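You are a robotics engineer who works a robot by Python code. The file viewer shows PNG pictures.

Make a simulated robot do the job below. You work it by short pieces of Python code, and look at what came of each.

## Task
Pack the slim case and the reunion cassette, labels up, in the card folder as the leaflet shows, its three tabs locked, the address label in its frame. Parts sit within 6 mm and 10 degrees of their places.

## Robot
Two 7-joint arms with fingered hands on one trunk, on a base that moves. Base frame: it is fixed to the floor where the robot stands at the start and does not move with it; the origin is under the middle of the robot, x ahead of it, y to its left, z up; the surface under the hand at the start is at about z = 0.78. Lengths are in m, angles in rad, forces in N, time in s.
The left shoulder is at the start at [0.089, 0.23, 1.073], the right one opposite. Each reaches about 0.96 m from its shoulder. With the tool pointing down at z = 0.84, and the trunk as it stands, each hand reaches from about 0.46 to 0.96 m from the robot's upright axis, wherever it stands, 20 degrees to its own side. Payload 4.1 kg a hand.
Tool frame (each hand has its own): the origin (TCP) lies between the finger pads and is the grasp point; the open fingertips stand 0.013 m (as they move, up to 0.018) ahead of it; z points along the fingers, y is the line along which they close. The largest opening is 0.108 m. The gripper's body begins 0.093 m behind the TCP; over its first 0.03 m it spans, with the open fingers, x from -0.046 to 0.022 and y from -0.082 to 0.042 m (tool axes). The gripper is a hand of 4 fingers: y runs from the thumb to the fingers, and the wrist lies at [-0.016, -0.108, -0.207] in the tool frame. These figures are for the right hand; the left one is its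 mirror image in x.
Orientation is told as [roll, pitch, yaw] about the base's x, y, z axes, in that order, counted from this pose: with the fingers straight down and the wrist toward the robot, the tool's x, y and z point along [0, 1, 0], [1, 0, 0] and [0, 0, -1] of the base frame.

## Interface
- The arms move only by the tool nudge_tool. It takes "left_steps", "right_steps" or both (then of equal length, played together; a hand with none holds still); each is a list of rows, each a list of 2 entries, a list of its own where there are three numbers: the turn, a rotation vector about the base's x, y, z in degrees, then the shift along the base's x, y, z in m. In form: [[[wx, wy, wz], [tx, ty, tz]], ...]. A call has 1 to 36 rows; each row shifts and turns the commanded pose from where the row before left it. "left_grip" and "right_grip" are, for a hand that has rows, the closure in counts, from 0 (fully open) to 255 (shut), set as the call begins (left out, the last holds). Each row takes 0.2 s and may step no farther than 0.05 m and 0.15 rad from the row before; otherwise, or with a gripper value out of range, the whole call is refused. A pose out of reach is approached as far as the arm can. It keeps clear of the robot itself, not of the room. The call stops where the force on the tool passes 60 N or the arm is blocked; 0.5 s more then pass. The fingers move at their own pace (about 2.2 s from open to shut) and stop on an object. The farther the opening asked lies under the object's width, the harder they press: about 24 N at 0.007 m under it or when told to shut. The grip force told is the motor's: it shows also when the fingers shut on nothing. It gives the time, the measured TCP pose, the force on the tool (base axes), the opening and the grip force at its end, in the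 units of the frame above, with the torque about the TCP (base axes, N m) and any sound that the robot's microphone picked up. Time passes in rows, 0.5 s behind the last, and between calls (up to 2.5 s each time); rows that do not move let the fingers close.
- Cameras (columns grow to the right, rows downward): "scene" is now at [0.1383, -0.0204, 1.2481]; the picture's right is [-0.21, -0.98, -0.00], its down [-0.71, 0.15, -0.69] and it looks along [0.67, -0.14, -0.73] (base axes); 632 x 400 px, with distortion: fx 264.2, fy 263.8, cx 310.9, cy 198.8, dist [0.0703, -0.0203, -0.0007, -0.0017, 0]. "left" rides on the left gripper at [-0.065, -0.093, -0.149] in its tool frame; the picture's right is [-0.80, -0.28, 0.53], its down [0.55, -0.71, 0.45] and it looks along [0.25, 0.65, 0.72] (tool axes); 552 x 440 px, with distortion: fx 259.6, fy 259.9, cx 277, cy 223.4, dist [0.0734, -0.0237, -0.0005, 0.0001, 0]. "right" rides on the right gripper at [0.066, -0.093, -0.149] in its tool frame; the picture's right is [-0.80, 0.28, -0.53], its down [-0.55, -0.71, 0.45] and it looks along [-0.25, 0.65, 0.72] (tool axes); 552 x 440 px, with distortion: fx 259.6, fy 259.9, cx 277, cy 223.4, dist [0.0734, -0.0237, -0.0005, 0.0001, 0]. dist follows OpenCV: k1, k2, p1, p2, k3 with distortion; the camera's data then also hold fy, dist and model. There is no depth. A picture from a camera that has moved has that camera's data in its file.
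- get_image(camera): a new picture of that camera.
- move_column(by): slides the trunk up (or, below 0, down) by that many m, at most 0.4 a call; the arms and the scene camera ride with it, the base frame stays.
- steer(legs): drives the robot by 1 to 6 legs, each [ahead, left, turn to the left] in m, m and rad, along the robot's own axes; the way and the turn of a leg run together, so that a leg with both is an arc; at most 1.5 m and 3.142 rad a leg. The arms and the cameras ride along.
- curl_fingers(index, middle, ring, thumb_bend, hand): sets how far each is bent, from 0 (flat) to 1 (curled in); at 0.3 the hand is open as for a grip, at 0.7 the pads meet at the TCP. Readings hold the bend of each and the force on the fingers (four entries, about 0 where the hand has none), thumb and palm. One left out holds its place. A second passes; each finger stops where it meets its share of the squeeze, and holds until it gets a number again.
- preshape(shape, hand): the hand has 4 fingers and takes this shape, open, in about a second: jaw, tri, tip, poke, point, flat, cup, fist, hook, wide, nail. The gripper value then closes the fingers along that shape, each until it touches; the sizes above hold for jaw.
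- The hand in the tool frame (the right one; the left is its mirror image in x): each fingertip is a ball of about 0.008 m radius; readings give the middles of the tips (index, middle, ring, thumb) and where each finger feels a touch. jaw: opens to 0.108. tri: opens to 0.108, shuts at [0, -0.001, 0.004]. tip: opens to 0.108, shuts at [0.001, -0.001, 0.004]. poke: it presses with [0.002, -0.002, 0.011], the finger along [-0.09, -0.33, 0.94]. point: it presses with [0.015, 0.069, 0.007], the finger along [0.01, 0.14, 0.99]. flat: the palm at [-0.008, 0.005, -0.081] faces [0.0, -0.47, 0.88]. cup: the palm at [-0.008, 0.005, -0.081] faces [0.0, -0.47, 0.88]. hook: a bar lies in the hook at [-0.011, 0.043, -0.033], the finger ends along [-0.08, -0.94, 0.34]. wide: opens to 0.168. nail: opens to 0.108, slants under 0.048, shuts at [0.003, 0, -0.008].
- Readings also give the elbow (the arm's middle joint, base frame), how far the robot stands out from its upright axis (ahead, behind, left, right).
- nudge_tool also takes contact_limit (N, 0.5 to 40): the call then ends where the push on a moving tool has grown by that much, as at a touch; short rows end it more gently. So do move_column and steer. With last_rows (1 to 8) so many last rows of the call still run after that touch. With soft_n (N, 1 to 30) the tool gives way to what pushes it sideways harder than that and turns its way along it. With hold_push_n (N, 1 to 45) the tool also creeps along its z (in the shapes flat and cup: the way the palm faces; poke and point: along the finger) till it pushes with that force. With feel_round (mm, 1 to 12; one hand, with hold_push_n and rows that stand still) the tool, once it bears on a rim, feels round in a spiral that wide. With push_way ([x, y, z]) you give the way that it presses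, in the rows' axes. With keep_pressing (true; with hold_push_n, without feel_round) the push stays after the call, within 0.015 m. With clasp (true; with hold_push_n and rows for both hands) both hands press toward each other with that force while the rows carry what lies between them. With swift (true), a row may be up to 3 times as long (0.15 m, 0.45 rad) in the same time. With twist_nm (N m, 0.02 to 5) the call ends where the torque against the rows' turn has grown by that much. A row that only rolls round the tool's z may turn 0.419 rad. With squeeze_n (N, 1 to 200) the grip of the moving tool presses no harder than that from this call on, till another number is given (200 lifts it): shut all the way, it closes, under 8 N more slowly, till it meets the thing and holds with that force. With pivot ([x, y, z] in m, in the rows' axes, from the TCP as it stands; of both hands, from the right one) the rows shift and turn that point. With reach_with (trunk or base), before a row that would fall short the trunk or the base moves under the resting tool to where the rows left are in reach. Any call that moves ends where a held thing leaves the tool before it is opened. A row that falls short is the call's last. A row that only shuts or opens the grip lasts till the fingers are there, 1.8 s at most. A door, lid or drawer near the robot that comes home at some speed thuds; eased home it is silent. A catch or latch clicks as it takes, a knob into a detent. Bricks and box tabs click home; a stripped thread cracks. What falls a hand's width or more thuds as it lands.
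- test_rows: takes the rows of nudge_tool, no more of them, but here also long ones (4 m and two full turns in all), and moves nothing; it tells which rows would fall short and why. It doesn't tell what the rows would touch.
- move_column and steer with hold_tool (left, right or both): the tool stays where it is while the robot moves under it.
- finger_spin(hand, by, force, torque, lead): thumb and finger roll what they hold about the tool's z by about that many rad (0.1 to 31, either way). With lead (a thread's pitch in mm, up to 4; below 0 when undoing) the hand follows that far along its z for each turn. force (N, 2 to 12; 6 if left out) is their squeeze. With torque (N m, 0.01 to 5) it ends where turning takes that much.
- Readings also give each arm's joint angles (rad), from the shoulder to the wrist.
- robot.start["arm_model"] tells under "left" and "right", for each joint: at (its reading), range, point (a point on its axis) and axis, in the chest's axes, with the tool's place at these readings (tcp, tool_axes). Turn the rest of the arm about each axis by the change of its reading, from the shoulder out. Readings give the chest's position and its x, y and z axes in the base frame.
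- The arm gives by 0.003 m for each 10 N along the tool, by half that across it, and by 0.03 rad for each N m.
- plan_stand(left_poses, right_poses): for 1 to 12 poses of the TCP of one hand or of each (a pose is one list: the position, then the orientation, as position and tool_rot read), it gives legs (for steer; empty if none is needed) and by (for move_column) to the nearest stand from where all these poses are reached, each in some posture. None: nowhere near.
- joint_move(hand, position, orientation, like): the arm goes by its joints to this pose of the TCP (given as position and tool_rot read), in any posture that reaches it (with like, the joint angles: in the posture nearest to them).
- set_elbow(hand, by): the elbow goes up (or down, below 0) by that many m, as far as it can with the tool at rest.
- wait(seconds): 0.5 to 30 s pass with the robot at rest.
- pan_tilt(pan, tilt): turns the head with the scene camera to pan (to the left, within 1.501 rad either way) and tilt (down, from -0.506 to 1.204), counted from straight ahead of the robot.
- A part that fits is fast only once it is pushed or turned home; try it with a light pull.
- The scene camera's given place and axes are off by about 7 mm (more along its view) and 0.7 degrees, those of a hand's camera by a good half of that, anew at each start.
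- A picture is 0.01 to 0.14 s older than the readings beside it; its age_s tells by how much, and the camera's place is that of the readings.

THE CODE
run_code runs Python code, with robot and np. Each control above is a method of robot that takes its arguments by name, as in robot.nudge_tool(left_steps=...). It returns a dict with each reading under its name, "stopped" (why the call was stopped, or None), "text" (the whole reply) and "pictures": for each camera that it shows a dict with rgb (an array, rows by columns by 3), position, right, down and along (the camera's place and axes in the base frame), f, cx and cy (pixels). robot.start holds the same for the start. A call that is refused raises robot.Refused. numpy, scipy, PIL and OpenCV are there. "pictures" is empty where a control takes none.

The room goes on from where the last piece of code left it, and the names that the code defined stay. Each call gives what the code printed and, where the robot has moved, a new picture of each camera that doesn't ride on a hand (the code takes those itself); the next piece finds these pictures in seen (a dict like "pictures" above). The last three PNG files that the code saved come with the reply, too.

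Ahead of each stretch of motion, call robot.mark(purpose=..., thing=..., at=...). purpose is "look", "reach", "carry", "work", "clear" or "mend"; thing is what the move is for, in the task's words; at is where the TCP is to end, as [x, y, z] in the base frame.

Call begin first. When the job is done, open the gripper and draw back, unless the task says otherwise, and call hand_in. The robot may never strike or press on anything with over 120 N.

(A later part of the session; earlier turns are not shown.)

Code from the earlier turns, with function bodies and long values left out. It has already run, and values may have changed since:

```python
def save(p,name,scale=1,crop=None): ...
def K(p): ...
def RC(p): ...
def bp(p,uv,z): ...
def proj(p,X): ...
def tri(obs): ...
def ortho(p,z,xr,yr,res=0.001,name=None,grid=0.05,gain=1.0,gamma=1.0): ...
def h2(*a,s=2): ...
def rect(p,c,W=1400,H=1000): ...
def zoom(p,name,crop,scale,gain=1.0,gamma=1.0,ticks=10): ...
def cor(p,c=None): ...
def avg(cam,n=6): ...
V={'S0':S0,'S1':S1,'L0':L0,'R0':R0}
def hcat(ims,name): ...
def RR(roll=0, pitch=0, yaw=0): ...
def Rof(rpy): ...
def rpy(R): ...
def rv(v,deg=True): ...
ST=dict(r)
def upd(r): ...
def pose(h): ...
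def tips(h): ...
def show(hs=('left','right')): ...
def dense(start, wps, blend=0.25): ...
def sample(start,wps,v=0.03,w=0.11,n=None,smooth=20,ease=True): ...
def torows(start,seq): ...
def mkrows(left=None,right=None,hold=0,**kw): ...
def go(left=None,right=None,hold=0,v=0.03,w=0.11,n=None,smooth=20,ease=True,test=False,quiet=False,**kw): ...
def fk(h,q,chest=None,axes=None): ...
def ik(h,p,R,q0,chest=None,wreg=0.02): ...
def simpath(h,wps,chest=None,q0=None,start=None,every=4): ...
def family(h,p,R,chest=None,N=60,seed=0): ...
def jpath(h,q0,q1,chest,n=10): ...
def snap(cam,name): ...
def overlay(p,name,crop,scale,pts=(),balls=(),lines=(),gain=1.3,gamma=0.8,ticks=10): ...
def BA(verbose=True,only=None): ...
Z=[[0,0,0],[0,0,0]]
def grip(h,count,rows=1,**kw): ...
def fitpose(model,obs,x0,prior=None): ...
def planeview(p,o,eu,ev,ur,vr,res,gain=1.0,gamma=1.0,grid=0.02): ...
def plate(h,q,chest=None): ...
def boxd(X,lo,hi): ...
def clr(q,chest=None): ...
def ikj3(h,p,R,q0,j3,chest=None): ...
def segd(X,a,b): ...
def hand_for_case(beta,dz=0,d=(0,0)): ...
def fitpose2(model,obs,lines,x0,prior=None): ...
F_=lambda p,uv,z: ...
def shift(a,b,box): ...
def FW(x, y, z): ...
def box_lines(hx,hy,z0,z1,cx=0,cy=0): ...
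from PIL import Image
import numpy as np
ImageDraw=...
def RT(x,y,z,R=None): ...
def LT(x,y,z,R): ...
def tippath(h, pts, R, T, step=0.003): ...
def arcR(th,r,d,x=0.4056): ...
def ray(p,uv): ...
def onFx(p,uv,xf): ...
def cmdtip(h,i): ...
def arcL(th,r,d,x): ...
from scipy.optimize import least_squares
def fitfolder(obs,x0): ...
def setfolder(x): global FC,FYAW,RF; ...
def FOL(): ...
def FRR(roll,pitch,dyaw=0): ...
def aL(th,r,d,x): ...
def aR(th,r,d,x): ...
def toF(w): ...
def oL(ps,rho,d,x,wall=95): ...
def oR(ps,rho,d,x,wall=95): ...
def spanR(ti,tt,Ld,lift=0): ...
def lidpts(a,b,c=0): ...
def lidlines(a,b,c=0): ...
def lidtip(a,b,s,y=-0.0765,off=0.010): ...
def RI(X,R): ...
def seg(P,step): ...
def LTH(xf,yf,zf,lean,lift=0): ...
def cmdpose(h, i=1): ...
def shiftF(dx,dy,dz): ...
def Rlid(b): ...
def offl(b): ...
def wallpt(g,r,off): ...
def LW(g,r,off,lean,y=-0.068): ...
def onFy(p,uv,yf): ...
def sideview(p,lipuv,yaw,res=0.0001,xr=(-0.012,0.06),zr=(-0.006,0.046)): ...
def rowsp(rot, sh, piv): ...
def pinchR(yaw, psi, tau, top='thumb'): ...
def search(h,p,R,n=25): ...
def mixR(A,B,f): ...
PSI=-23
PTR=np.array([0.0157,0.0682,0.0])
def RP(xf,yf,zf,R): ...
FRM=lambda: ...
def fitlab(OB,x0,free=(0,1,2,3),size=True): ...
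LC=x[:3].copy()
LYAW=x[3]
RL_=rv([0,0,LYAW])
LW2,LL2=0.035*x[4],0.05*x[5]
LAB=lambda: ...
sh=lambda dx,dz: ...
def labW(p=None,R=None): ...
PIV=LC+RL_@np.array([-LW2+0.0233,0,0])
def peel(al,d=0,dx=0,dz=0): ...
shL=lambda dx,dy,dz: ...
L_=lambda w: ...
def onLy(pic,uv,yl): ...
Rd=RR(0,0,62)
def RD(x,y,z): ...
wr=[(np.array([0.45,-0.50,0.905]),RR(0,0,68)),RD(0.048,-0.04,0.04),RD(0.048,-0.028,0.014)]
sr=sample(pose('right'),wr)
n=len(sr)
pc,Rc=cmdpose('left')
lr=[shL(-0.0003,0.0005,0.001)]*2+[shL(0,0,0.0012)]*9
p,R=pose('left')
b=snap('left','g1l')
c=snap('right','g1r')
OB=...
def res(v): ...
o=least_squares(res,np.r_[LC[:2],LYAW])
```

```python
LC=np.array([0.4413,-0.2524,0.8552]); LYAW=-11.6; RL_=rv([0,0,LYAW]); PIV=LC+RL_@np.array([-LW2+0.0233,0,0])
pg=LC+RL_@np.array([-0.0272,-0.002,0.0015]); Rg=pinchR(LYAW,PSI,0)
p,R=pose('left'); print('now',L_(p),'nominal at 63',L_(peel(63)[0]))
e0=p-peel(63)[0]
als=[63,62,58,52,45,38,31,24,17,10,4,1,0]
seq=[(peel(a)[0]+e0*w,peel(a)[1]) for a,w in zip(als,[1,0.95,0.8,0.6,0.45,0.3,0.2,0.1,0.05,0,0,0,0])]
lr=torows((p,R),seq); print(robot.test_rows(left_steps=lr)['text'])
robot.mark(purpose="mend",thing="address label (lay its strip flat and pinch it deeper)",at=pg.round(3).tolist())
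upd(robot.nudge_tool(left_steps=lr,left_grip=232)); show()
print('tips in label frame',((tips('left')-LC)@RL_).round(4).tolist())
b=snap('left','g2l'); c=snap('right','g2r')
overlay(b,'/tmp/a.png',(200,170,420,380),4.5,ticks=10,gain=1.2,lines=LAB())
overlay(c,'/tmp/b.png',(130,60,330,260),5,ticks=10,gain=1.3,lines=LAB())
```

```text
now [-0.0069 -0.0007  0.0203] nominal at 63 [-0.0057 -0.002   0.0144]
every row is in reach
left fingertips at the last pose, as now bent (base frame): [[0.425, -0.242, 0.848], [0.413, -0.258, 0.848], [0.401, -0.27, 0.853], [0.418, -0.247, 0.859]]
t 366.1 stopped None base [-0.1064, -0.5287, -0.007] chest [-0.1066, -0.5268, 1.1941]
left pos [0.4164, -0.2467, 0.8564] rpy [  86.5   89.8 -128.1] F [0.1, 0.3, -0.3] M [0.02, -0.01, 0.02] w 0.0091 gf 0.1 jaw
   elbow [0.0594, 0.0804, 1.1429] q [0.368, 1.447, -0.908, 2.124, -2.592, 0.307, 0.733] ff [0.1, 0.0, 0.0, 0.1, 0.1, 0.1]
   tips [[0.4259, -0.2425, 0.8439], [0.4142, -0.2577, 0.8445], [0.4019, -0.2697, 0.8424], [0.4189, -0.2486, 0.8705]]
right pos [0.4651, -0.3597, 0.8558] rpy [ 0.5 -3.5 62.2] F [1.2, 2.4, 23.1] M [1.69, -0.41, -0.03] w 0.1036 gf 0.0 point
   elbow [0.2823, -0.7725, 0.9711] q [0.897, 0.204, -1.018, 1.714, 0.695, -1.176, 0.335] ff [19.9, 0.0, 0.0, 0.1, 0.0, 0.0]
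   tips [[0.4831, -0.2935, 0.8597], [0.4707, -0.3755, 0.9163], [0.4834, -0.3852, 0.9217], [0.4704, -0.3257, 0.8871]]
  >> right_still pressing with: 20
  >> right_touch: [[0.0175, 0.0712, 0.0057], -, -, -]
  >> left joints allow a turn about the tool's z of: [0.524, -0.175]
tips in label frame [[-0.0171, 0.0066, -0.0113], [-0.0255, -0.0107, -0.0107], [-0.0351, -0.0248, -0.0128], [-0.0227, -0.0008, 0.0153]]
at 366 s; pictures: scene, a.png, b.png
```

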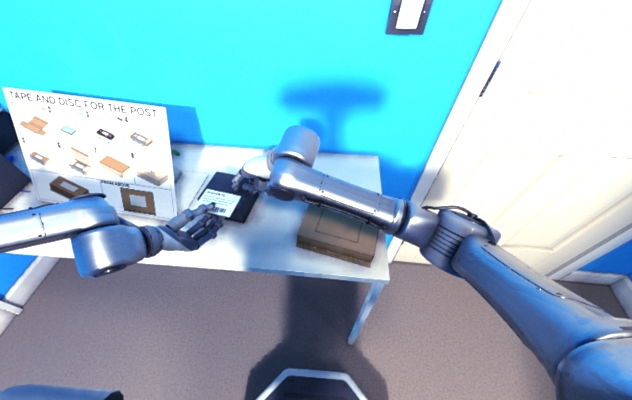

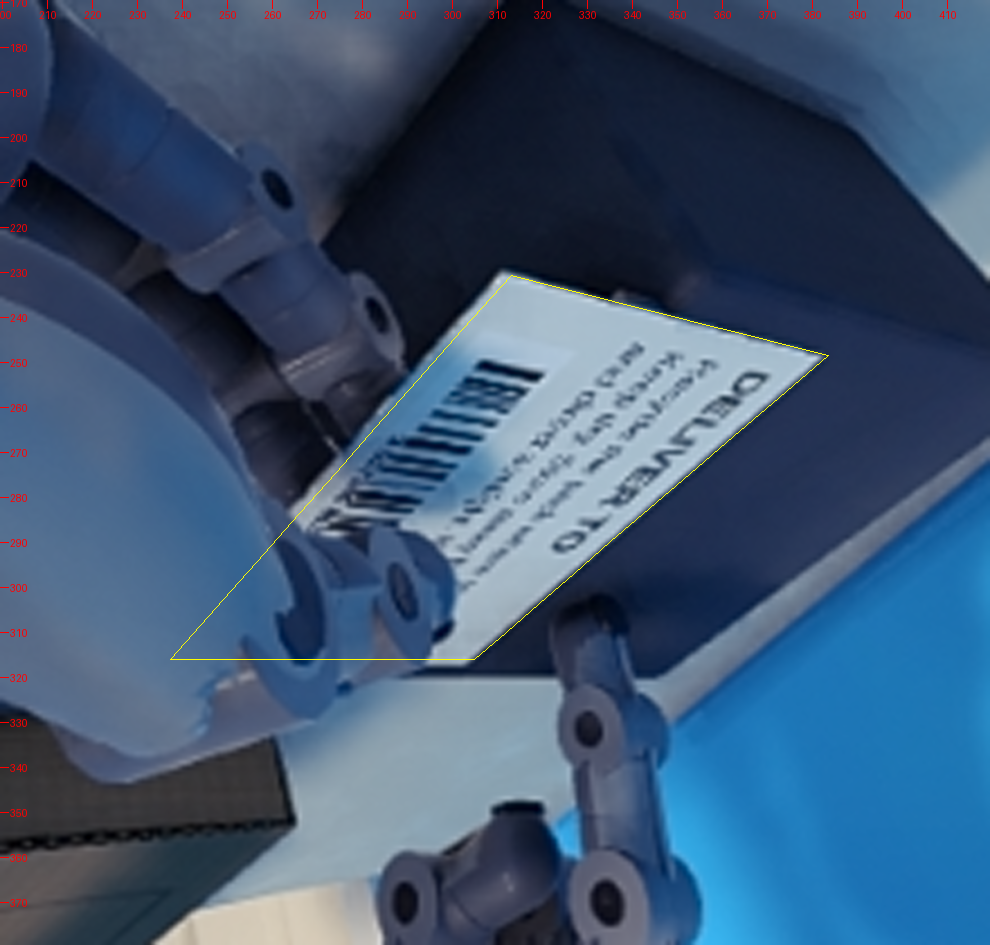

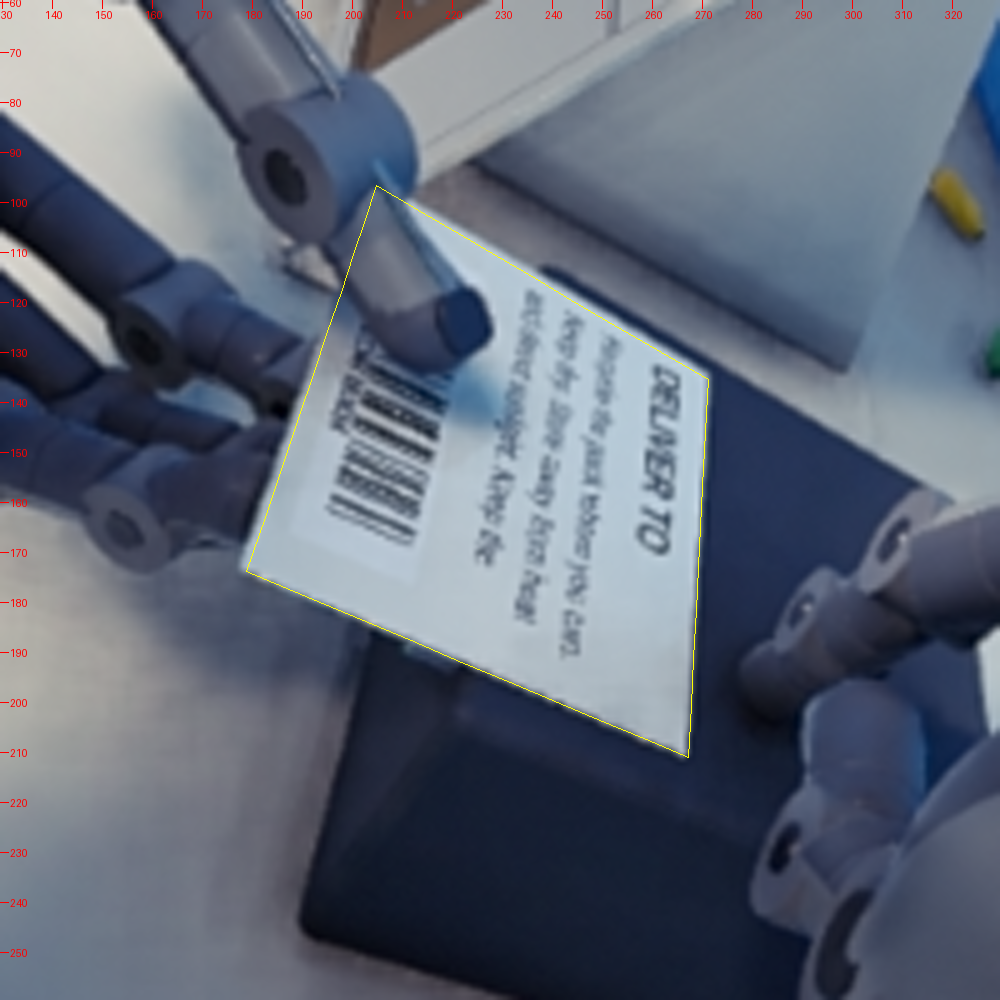

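```python
upd(robot.nudge_tool(left_steps=[shL(-0.002,0,0),Z],left_grip=255,squeeze_n=200)); show('left')
print('tips in label frame',((tips('left')-LC)@RL_).round(4).tolist())
pg,Rg=pose('left'); LAB_T=(Rg.T@(LC-pg),Rg.T@RL_)
robot.mark(purpose="work",thing="address label (draw it out of the dispenser)",at=(pg+RL_@np.array([-0.012,0,0])).round(3).tolist())
upd(robot.nudge_tool(left_steps=[shL(-0.0008,0,0)]*12,contact_limit=17)); show()
print('tips in label frame',((tips('left')-LC)@RL_).round(4).tolist())
b=snap('left','g3l'); c=snap('right','g3r')
overlay(b,'/tmp/a.png',(200,170,420,380),4.5,ticks=10,gain=1.2,lines=LAB())
overlay(c,'/tmp/b.png',(130,60,330,260),5,ticks=10,gain=1.3,lines=LAB())
```

```text
t 367.2 stopped None base [-0.1064, -0.5288, -0.009] chest [-0.1061, -0.5273, 1.196]
left pos [0.4141, -0.2474, 0.8557] rpy [  68.1   89.8 -146.5] F [0.2, -2.3, -0.4] M [0.03, 0.05, 0.02] w 0.0 gf 23.8 jaw
   elbow [0.0507, 0.0787, 1.1394] q [0.335, 1.433, -0.874, 2.114, -2.553, 0.305, 0.677] ff [9.4, 4.9, 0.1, 0.1, 13.3, 0.0]
   tips [[0.4239, -0.2431, 0.8506], [0.4122, -0.2585, 0.8503], [0.3989, -0.2697, 0.855], [0.417, -0.2478, 0.8614]]
  >> left_touch: [[-0.0094, -0.0001, 0.0051], [0.0109, 0.0002, 0.0045], -, [-0.0012, -0.0008, 0.0018]]
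  >> right_still pressing with: 20
  >> right_touch: [[0.0166, 0.0697, 0.0061], -, -, -]
  >> left joints allow a turn about the tool's z of: [0.524, -0.175]
tips in label frame [[-0.019, 0.0056, -0.0046], [-0.0272, -0.0119, -0.0049], [-0.0381, -0.0255, -0.0002], [-0.0247, -0.0004, 0.0062]]
t 370.1 stopped None base [-0.1064, -0.5287, -0.007] chest [-0.1045, -0.528, 1.1926]
left pos [0.4078, -0.2466, 0.8563] rpy [  47.    89.9 -167.4] F [9.7, -3.3, 0.2] M [-0.01, 0.08, 0.03] w 0.0 gf 23.6 jaw
   elbow [0.0453, 0.0794, 1.1351] q [0.284, 1.443, -0.822, 2.135, -2.534, 0.311, 0.651] ff [15.0, 6.8, 0.0, 0.1, 16.1, 0.0]
   tips [[0.4176, -0.2423, 0.8512], [0.4049, -0.2574, 0.8504], [0.3924, -0.2683, 0.8565], [0.4109, -0.246, 0.8611]]
right pos [0.464, -0.3584, 0.8566] rpy [ 0.6 -3.  63.1] F [-5.9, 0.8, 19.2] M [1.3, -0.3, 0.48] w 0.0001 gf 0.0 point
   elbow [0.286, -0.7759, 0.9706] q [0.906, 0.206, -1.016, 1.723, 0.716, -1.189, 0.326] ff [21.3, 0.0, 0.0, 0.0, 0.0, 0.0]
   tips [[0.4803, -0.2916, 0.8605], [0.4702, -0.3736, 0.9172], [0.4831, -0.3832, 0.9226], [0.469, -0.3241, 0.8877]]
  >> left_touch: [[-0.0082, 0.001, 0.0049], [0.0106, 0.001, 0.0042], -, [-0.002, 0.0005, 0.0021]]
  >> right_still pressing with: 20
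  >> right_touch: [[0.0169, 0.0718, 0.0052], -, -, -]
  >> left joints allow a turn about the tool's z of: [0.524, -0.175]
tips in label frame [[-0.0253, 0.0052, -0.004], [-0.0346, -0.0122, -0.0048], [-0.0448, -0.0254, 0.0013], [-0.0311, 0.0001, 0.0059]]
at 370 s; pictures: scene, a.png, b.png
```

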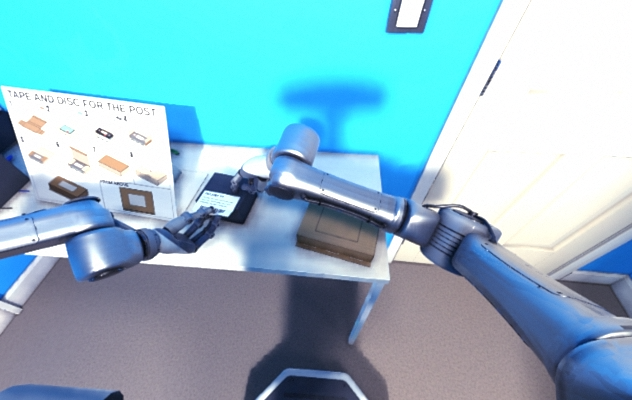

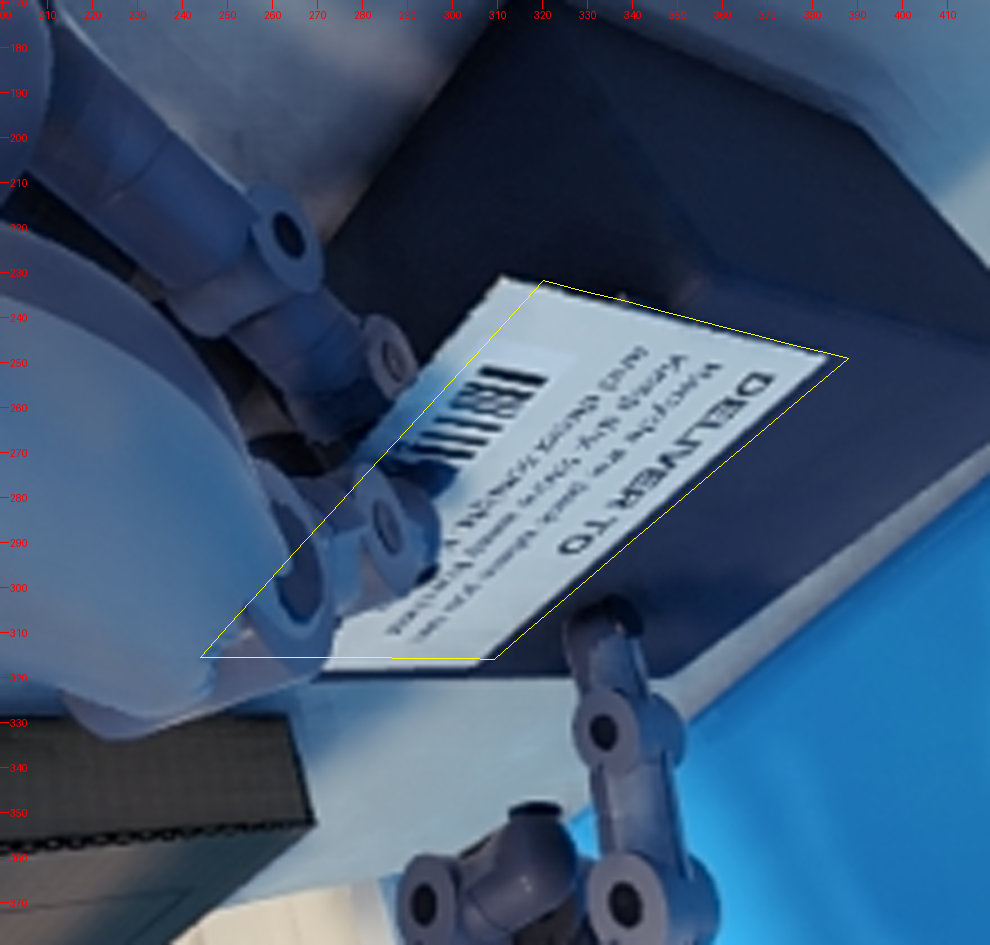

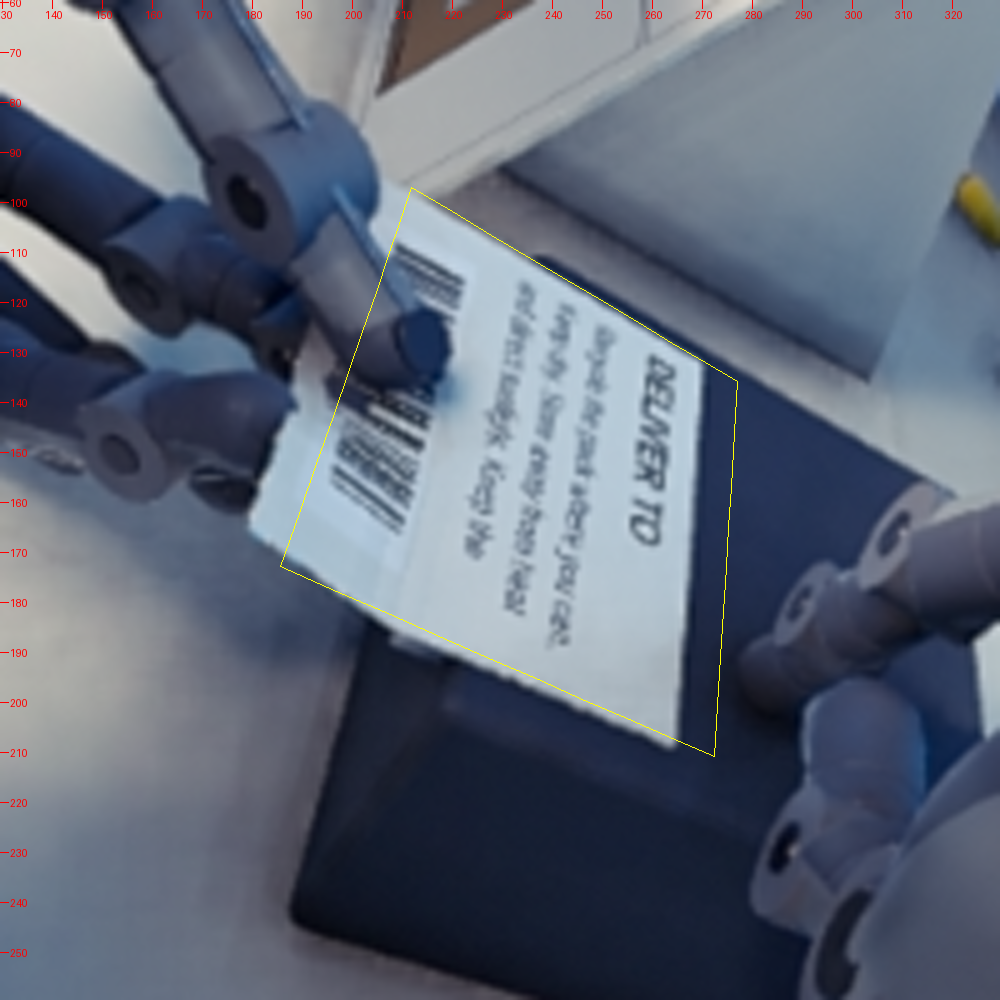

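```python
upd(robot.wait(seconds=2.0)); show()
print('tips in label frame',((tips('left')-LC)@RL_).round(4).tolist())
b=snap('left','g4l'); c=snap('right','g4r')
overlay(c,'/tmp/b.png',(130,60,330,260),5,ticks=10,gain=1.3,lines=LAB())
zoom(c,'/tmp/a.png',(185,160,285,260),10,gain=3.5,gamma=0.8,ticks=10)
```

```text
t 372.1 stopped None base [-0.1063, -0.5287, -0.007] chest [-0.1049, -0.5277, 1.1926]
left pos [0.4065, -0.2457, 0.8548] rpy [  34.5   89.8 -179.9] F [7.0, -2.2, 0.2] M [0.01, 0.09, 0.02] w 0.0 gf 23.9 jaw
   elbow [0.0442, 0.0809, 1.1335] q [0.281, 1.445, -0.82, 2.136, -2.536, 0.312, 0.653] ff [15.3, 7.1, 0.0, 0.0, 16.6, 0.0]
   tips [[0.4162, -0.2414, 0.8497], [0.4039, -0.257, 0.8495], [0.3911, -0.2674, 0.855], [0.4093, -0.2448, 0.8605]]
right pos [0.4635, -0.3579, 0.8561] rpy [ 0.6 -3.  63.4] F [-7.8, 2.2, 17.9] M [1.3, -0.31, 0.59] w 0.0001 gf 0.1 point
   elbow [0.286, -0.7759, 0.9706] q [0.906, 0.206, -1.018, 1.721, 0.717, -1.187, 0.323] ff [21.0, 0.0, 0.0, 0.0, 0.0, 0.0]
   tips [[0.4823, -0.2903, 0.8598], [0.4698, -0.3731, 0.9167], [0.4827, -0.3826, 0.9221], [0.4683, -0.3236, 0.8872]]
  >> left_mean force: [7.31, -2.74, -0.08]
  >> left_touch: [[-0.0092, -0.0003, 0.005], [0.0111, 0.0003, 0.0042], -, [-0.003, 0.0002, 0.0019]]
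  >> right_mean force: [-7.14, 1.57, 18.98]
  >> right_still pressing with: 20
  >> right_touch: [[0.0174, 0.073, 0.005], -, -, -]
tips in label frame [[-0.0268, 0.0058, -0.0055], [-0.0357, -0.0121, -0.0057], [-0.0462, -0.0248, -0.0002], [-0.0329, 0.001, 0.0053]]
at 372 s; pictures: scene, b.png, a.png
```

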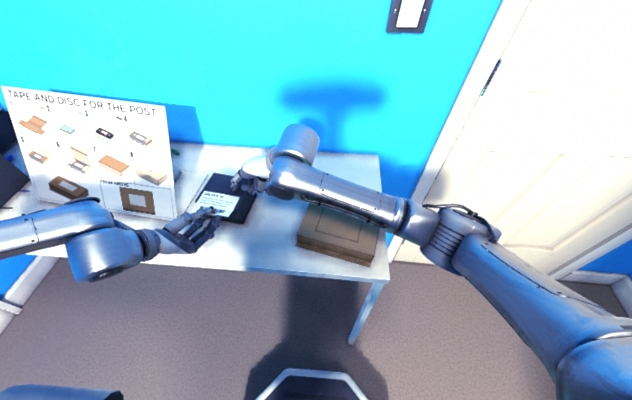

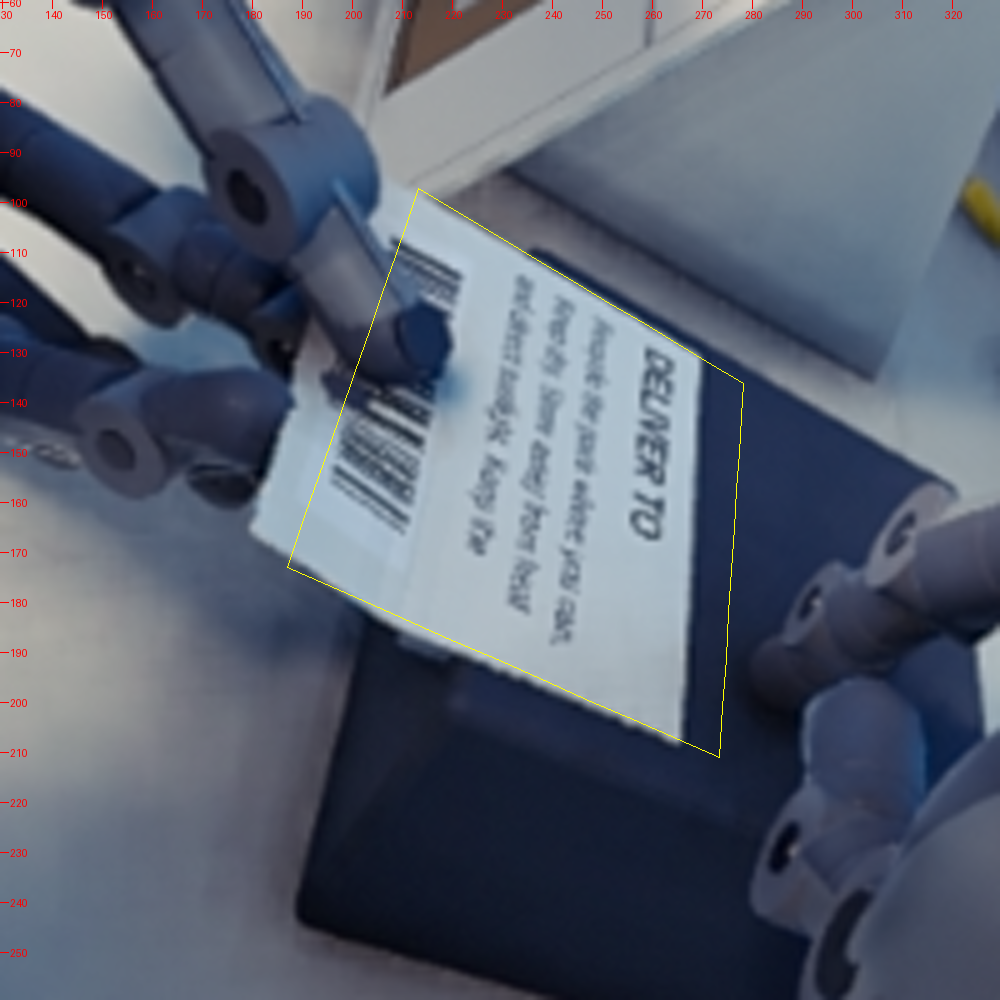

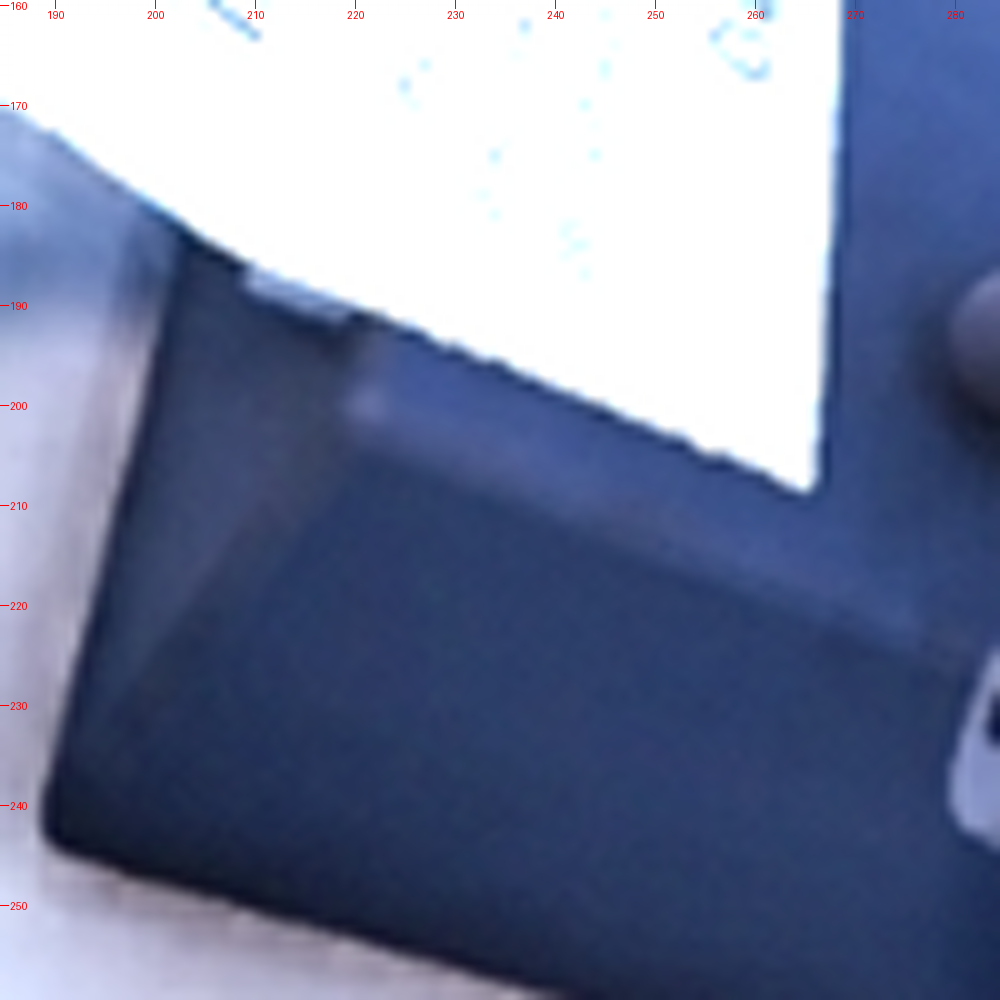

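```python
ps=snap('scene','s_now.png'); pl=snap('left','l_now.png'); pr=snap('right','r_now.png')
show(['left','right'])
```

```text
t 372.1 stopped None base [-0.1063, -0.5287, -0.007] chest [-0.1049, -0.5277, 1.1926]
left pos [0.4065, -0.2457, 0.8548] rpy [  34.5   89.8 -179.9] F [7.0, -2.2, 0.2] M [0.01, 0.09, 0.02] w 0.0 gf 23.9 jaw
   elbow [0.0442, 0.0809, 1.1335] q [0.281, 1.445, -0.82, 2.136, -2.536, 0.312, 0.653] ff [15.3, 7.1, 0.0, 0.0, 16.6, 0.0]
   tips [[0.4162, -0.2414, 0.8497], [0.4039, -0.257, 0.8495], [0.3911, -0.2674, 0.855], [0.4093, -0.2448, 0.8605]]
right pos [0.4635, -0.3579, 0.8561] rpy [ 0.6 -3.  63.4] F [-7.8, 2.2, 17.9] M [1.3, -0.31, 0.59] w 0.0001 gf 0.1 point
   elbow [0.286, -0.7759, 0.9706] q [0.906, 0.206, -1.018, 1.721, 0.717, -1.187, 0.323] ff [21.0, 0.0, 0.0, 0.0, 0.0, 0.0]
   tips [[0.4823, -0.2903, 0.8598], [0.4698, -0.3731, 0.9167], [0.4827, -0.3826, 0.9221], [0.4683, -0.3236, 0.8872]]
  >> left_mean force: [7.31, -2.74, -0.08]
  >> left_touch: [[-0.0092, -0.0003, 0.005], [0.0111, 0.0003, 0.0042], -, [-0.003, 0.0002, 0.0019]]
  >> right_mean force: [-7.14, 1.57, 18.98]
  >> right_still pressing with: 20
  >> right_touch: [[0.0174, 0.073, 0.005], -, -, -]
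at 372 s; pictures: none, as the robot has not moved
```

```python
zoom(ps,'a.png',(0,0,632,400),2,1.1,0.9,50)
zoom(pl,'b.png',(0,0,552,440),2,1.2,0.9,50)
zoom(pr,'c.png',(0,0,552,440),2,1.2,0.9,50)
print(list(V.keys()))
```

```text
['S0', 'S1', 'L0', 'R0', 'S2', 'L1', 'R1', 'L2', 'S3', 'L3', 'L4', 'S4', 'L5', 'L6', 'L7', 'S5', 'L8', 'S6', 'L9', 'S7', 'L10', 'L11', 'L12', 'S8', 'L13', 'S9', 'L14', 'L15', 'S10', 'L16', 'S11', 'L17', 'L18', 'LA', 'S12', 'LB', 'LC', 'S13', 'LD', 'LE', 'LF', 'LG', 'LH', 'LI', 'LJ', 'LK', 'LL', 'S14', 'LM', 'R2', 'S15', 'LN', 'R3', 'S16', 'LO', 'R4', 'R5', 'R6', 'LP', 'S17', 'LQ', 'R7', 'LR', 'LS', 'LT', 'LU', 'R8', 'S18', 'LV', 'R9', 'S19', 'LW', 'RA', 'LX', 'RB', 'LY', 'RC', 'LZ', 'RD', 'S20', 'La', 'RE', 'Lb', 'RF', 'Lc', 'RG', 'Ld', 'RH', 'Le', 'RI', 'Lf', 'RJ', 'S21', 'Lg', 'RK', 'Lh', 'RL', 'Li', 'RM', 'Lj', 'RN', 'Lk', 'RO', 'Ll', 'RP', 'Lm', 'RQ', 'Ln', 'RR', 'Lo', 'RS', 'S22', 'Lp', 'RT', 'S23', 'Lq', 'S24', 'Lr', 'Ls', 'RU', 'S25', 'Lt', 'RV', 'S26', 'Lu', 'RW', 'S27', 'Lv', 'RX', 'S28', 'Lw', 'RY', 'S29', 'Lx', 'RZ', 'Ly', 'Ra', 'Lz', 'Rb', 'M1', 'Rc', 'M2', 'Rd', 'M3', 'Re', 'M4', 'Rf', 'M5', 'Rg', 'M6', 'Rh', 'M7', 'Ri', 'c0s', 'c0l', 'c0r', 'c1l', 'c1r', 'c2l', 'c2r', 'c2s', 'c3l', 'c4l', 'c4r', 'c5l', 'c5r', 'c6l', 'c6r', 'c7l', 'c7r', 'c8l', 'c8r', 'c9l', 'c9r', 'd0l', 'd0r', 'd1l', 'd1r', 'd2l', 'd2r', 'd3l', 'd3r', 'd4l', 'd4r', 'd5l', 'd5r', 'd6l', 'd6r', 'd7l', 'd7r', 'd8l', 'd8r', 'd9l', 'd9r', 'e0l', 'e0r', 'e1l', 'e1r', 'e2l', 'e2r', 'e3r', 'f0l', 'f0r', 'f1l', 'f2l', 'f3l', 'f4l', 'f5l', 'f5r', 'f5s', 'f6l', 'f6r', 'f7l', 'f7r', 'f7l2', 'f7s', 'f8l', 'f8r', 'f9l', 'f9r', 'g0l', 'g0r', 'g1l', 'g1r', 'g2l', 'g2r', 'g3l', 'g3r', 'g4l', 'g4r', 's_now.png', 'l_now.png', 'r_now.png']
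at 372 s; pictures: a.png, b.png, c.png
```

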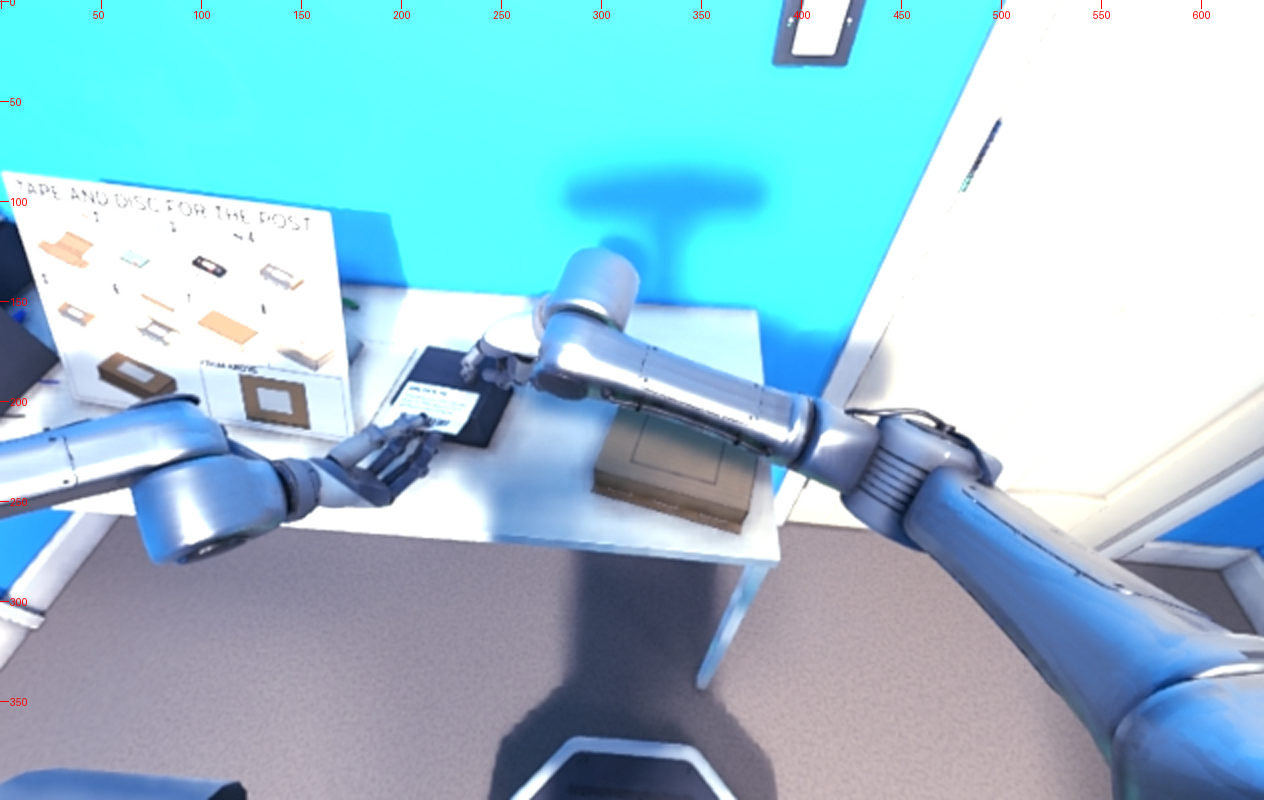

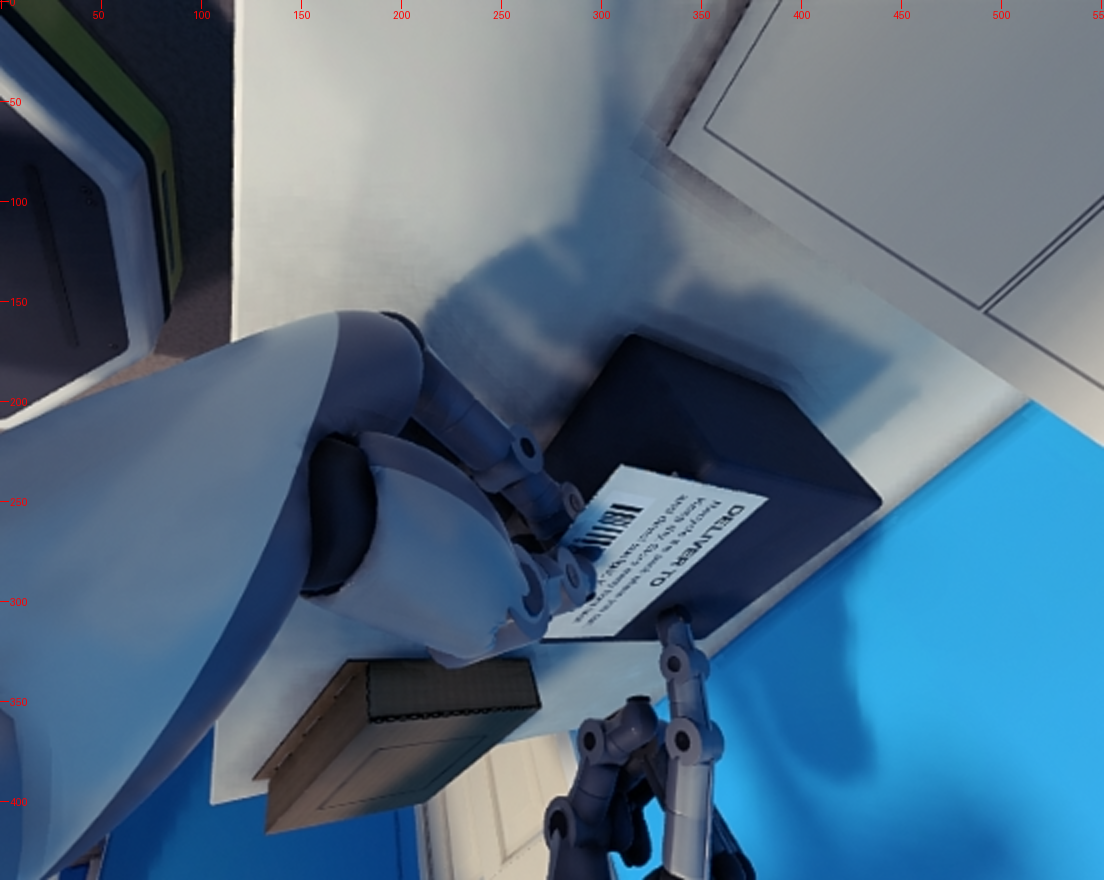

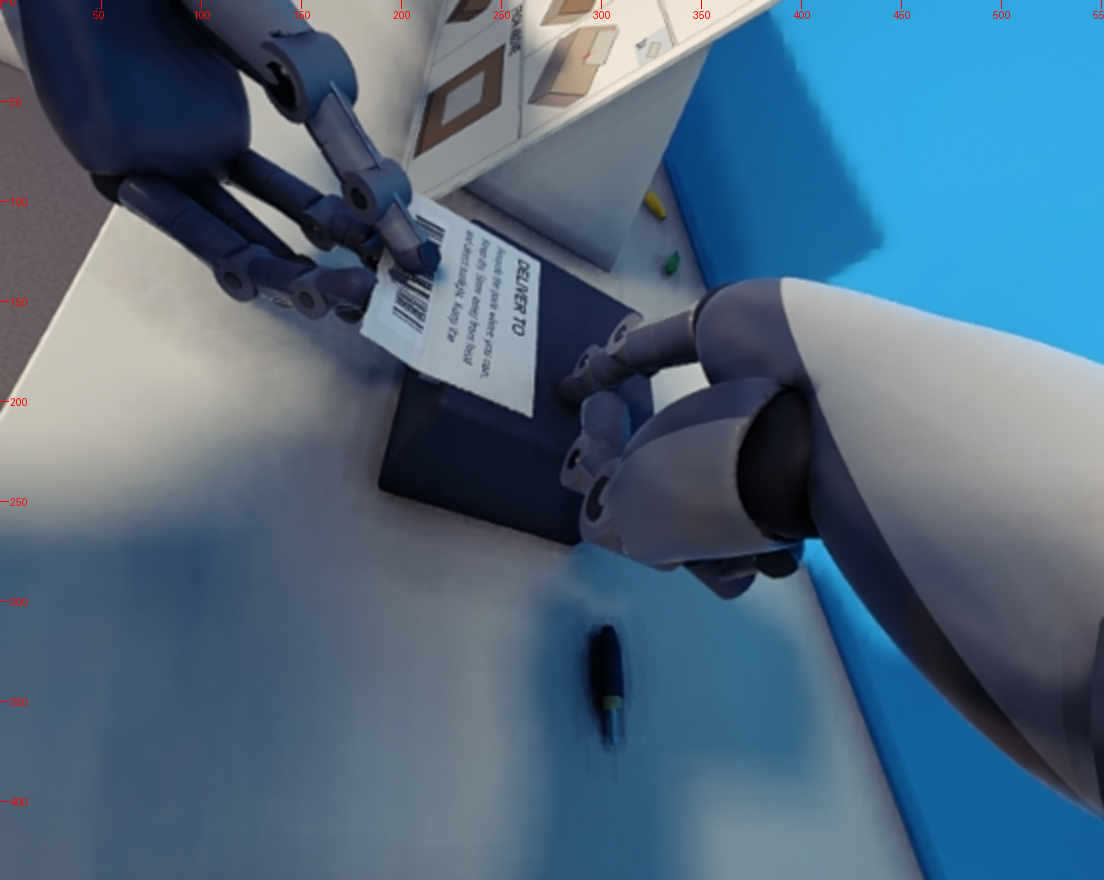

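```python
zoom(pr,'a.png',(240,0,360,70),9,1.0,1.2,10)
zoom(pr,'b.png',(165,85,300,260),6,2.0,0.7,10)
zoom(pl,'c.png',(260,155,450,330),6,2.0,0.7,10)
```

```text
at 372 s; pictures: a.png, b.png, c.png
```

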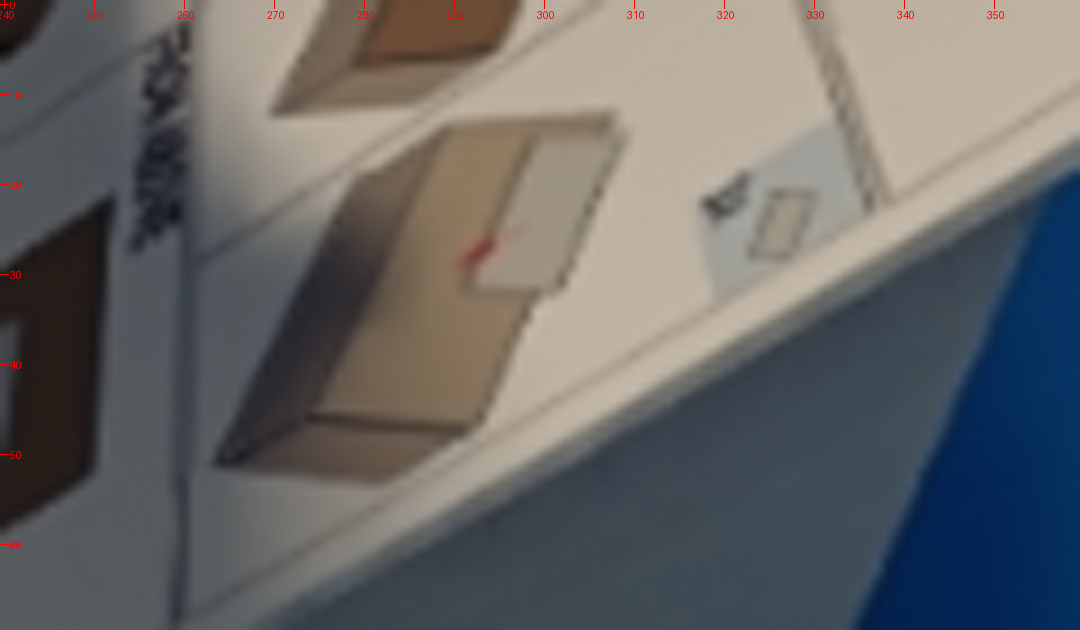

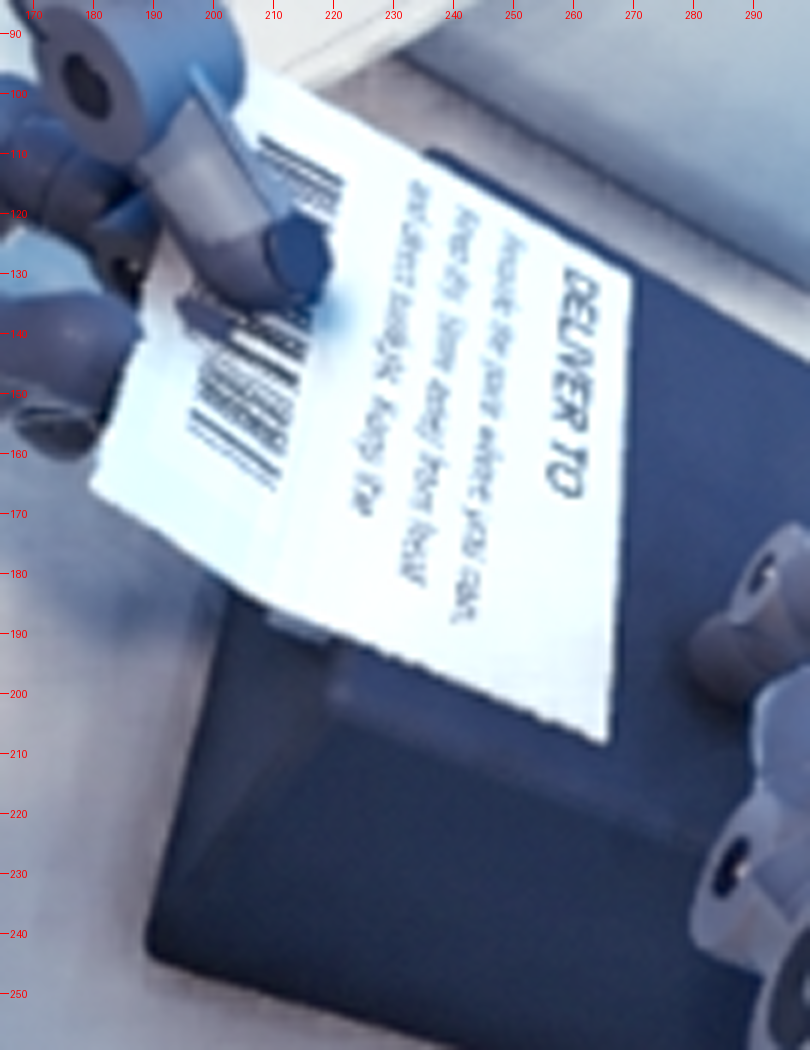

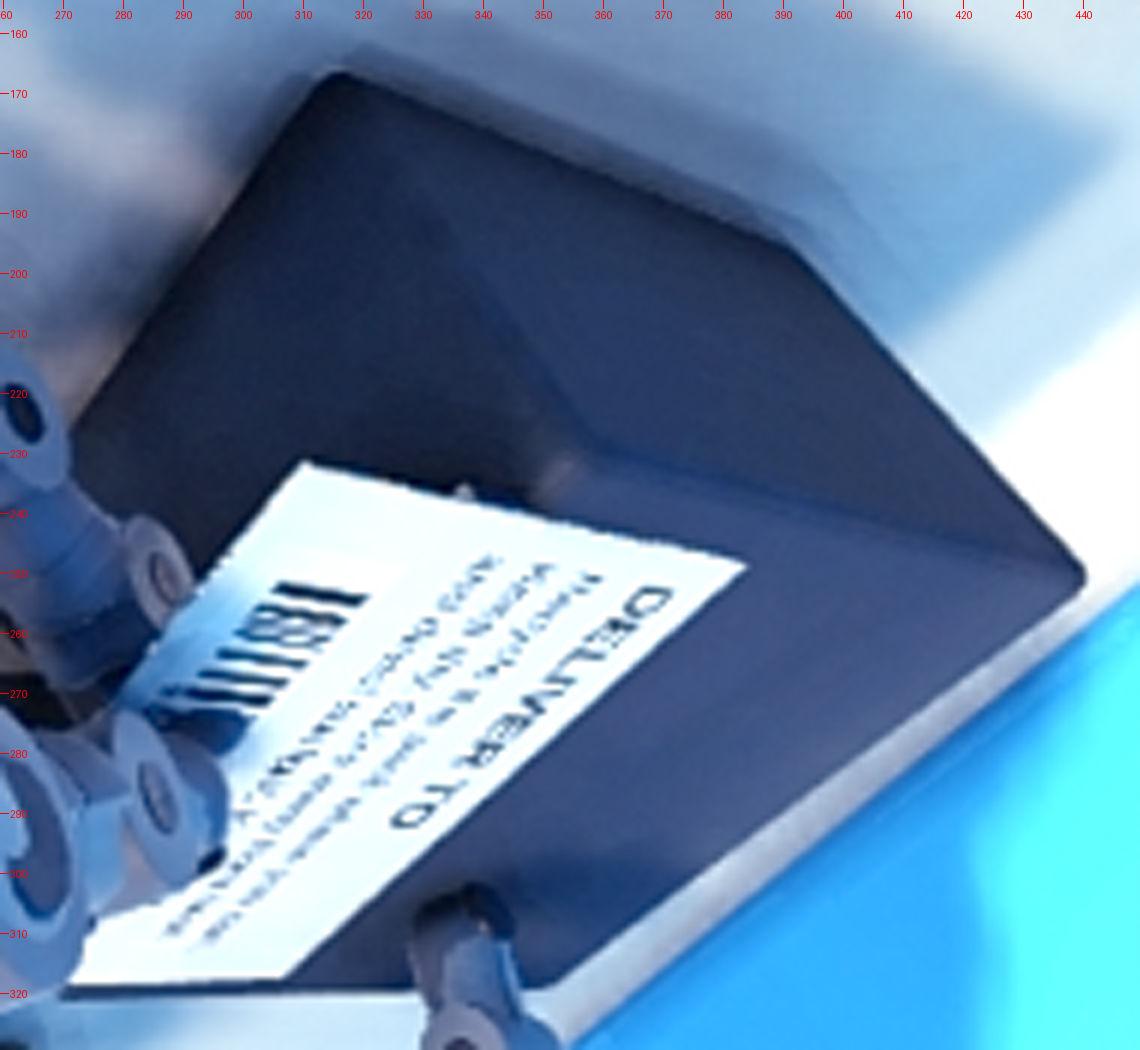

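```python
ks=[k for k in V if k[0] in 'efg' and len(k)>=3]
for k in ks:
    st=V[k]['st']; print(k, st['t'], st['left_position'], np.round(np.degrees(st['left_tool_rot']),0), st['left_contact_force'], st['left_grip_width'])
def sheet(keys,crop,scale,name,gain=1.6,gamma=0.7,cols=3):
    ims=[]
    for k in keys:
        I=zoom(V[k],'tmp.png',crop,scale,gain,gamma,0); ImageDraw.Draw(I).text((4,4),k,fill=(255,0,0)); ims.append(I)
    w,h=ims[0].size; rows=-(-len(ims)//cols); S=Image.new('RGB',(w*cols,h*rows))
    for i,I in enumerate(ims): S.paste(I,((i%cols)*w,(i//cols)*h))
    S.save(name)
sheet([k for k in ks if k.endswith('l') and k[0] in 'fg'][:9],(220,120,480,360),2,'a.png')
sheet([k for k in ks if k.endswith('l') and k[0] in 'fg'][9:],(220,120,480,360),2,'b.png')
```

```text
e0l 327.8 [0.3519, -0.5463, 0.7902] [-27.   7.  82.] [-1.8, 0.4, 1.2] 0.1494
e0r 327.8 [0.3519, -0.5463, 0.7902] [-27.   7.  82.] [-1.8, 0.4, 1.2] 0.1494
e1l 329.3 [0.3548, -0.5454, 0.7938] [-27.   6.  81.] [-3.4, 1.0, -2.5] 0.1492
e1r 329.3 [0.3548, -0.5454, 0.7938] [-27.   6.  81.] [-3.4, 1.0, -2.5] 0.1492
e2l 331.0 [0.337, -0.5246, 0.8438] [-27.   7.  82.] [0.8, 0.2, -0.1] 0.1481
e2r 331.0 [0.337, -0.5246, 0.8438] [-27.   7.  82.] [0.8, 0.2, -0.1] 0.1481
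e3r 331.0 [0.337, -0.5246, 0.8438] [-27.   7.  82.] [0.8, 0.2, -0.1] 0.1481
f0l 334.8 [0.3529, -0.3014, 0.8898] [-41.  66.  96.] [-0.1, -0.1, 0.3] 0.1037
f0r 334.8 [0.3529, -0.3014, 0.8898] [-41.  66.  96.] [-0.1, -0.1, 0.3] 0.1037
f1l 339.1 [0.3939, -0.2387, 0.8534] [  63.   90. -153.] [0.2, 1.5, 0.2] 0.0334
f2l 340.6 [0.416, -0.2494, 0.8566] [-152.   90.   -7.] [-0.2, -0.3, -0.8] 0.022
f3l 342.3 [0.4161, -0.2491, 0.8567] [-148.   90.   -2.] [0.5, -0.6, 0.0] 0.0003
f4l 343.6 [0.4153, -0.2486, 0.8578] [-128.   90.   17.] [3.4, 0.4, -2.0] 0.0003
f5l 345.8 [0.4158, -0.2473, 0.8625] [ 22.  84. 168.] [-0.7, 0.1, -5.2] 0.0003
f5r 345.8 [0.4158, -0.2473, 0.8625] [ 22.  84. 168.] [-0.7, 0.1, -5.2] 0.0003
f5s 345.8 [0.4158, -0.2473, 0.8625] [ 22.  84. 168.] [-0.7, 0.1, -5.2] 0.0003
f6l 348.1 [0.4216, -0.249, 0.8699] [ 23.  42. 167.] [2.3, 5.2, -3.9] 0.0003
f6r 348.1 [0.4216, -0.249, 0.8699] [ 23.  42. 167.] [2.3, 5.2, -3.9] 0.0003
f7l 351.0 [0.4237, -0.2502, 0.8723] [ 23.  42. 167.] [0.3, -1.7, -9.2] 0.0003
f7r 351.0 [0.4237, -0.2502, 0.8723] [ 23.  42. 167.] [0.3, -1.7, -9.2] 0.0003
Traceback (most recent call last):
  File "code222", line 3, in <module>
    st=V[k]['st']; print(k, st['t'], st['left_position'], np.round(np.degrees(st['left_tool_rot']),0), st['left_contact_force'], st['left_grip_width'])
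       ~~~~^^^^^^
KeyError: 'st'
at 372 s; pictures: none, as the robot has not moved
```

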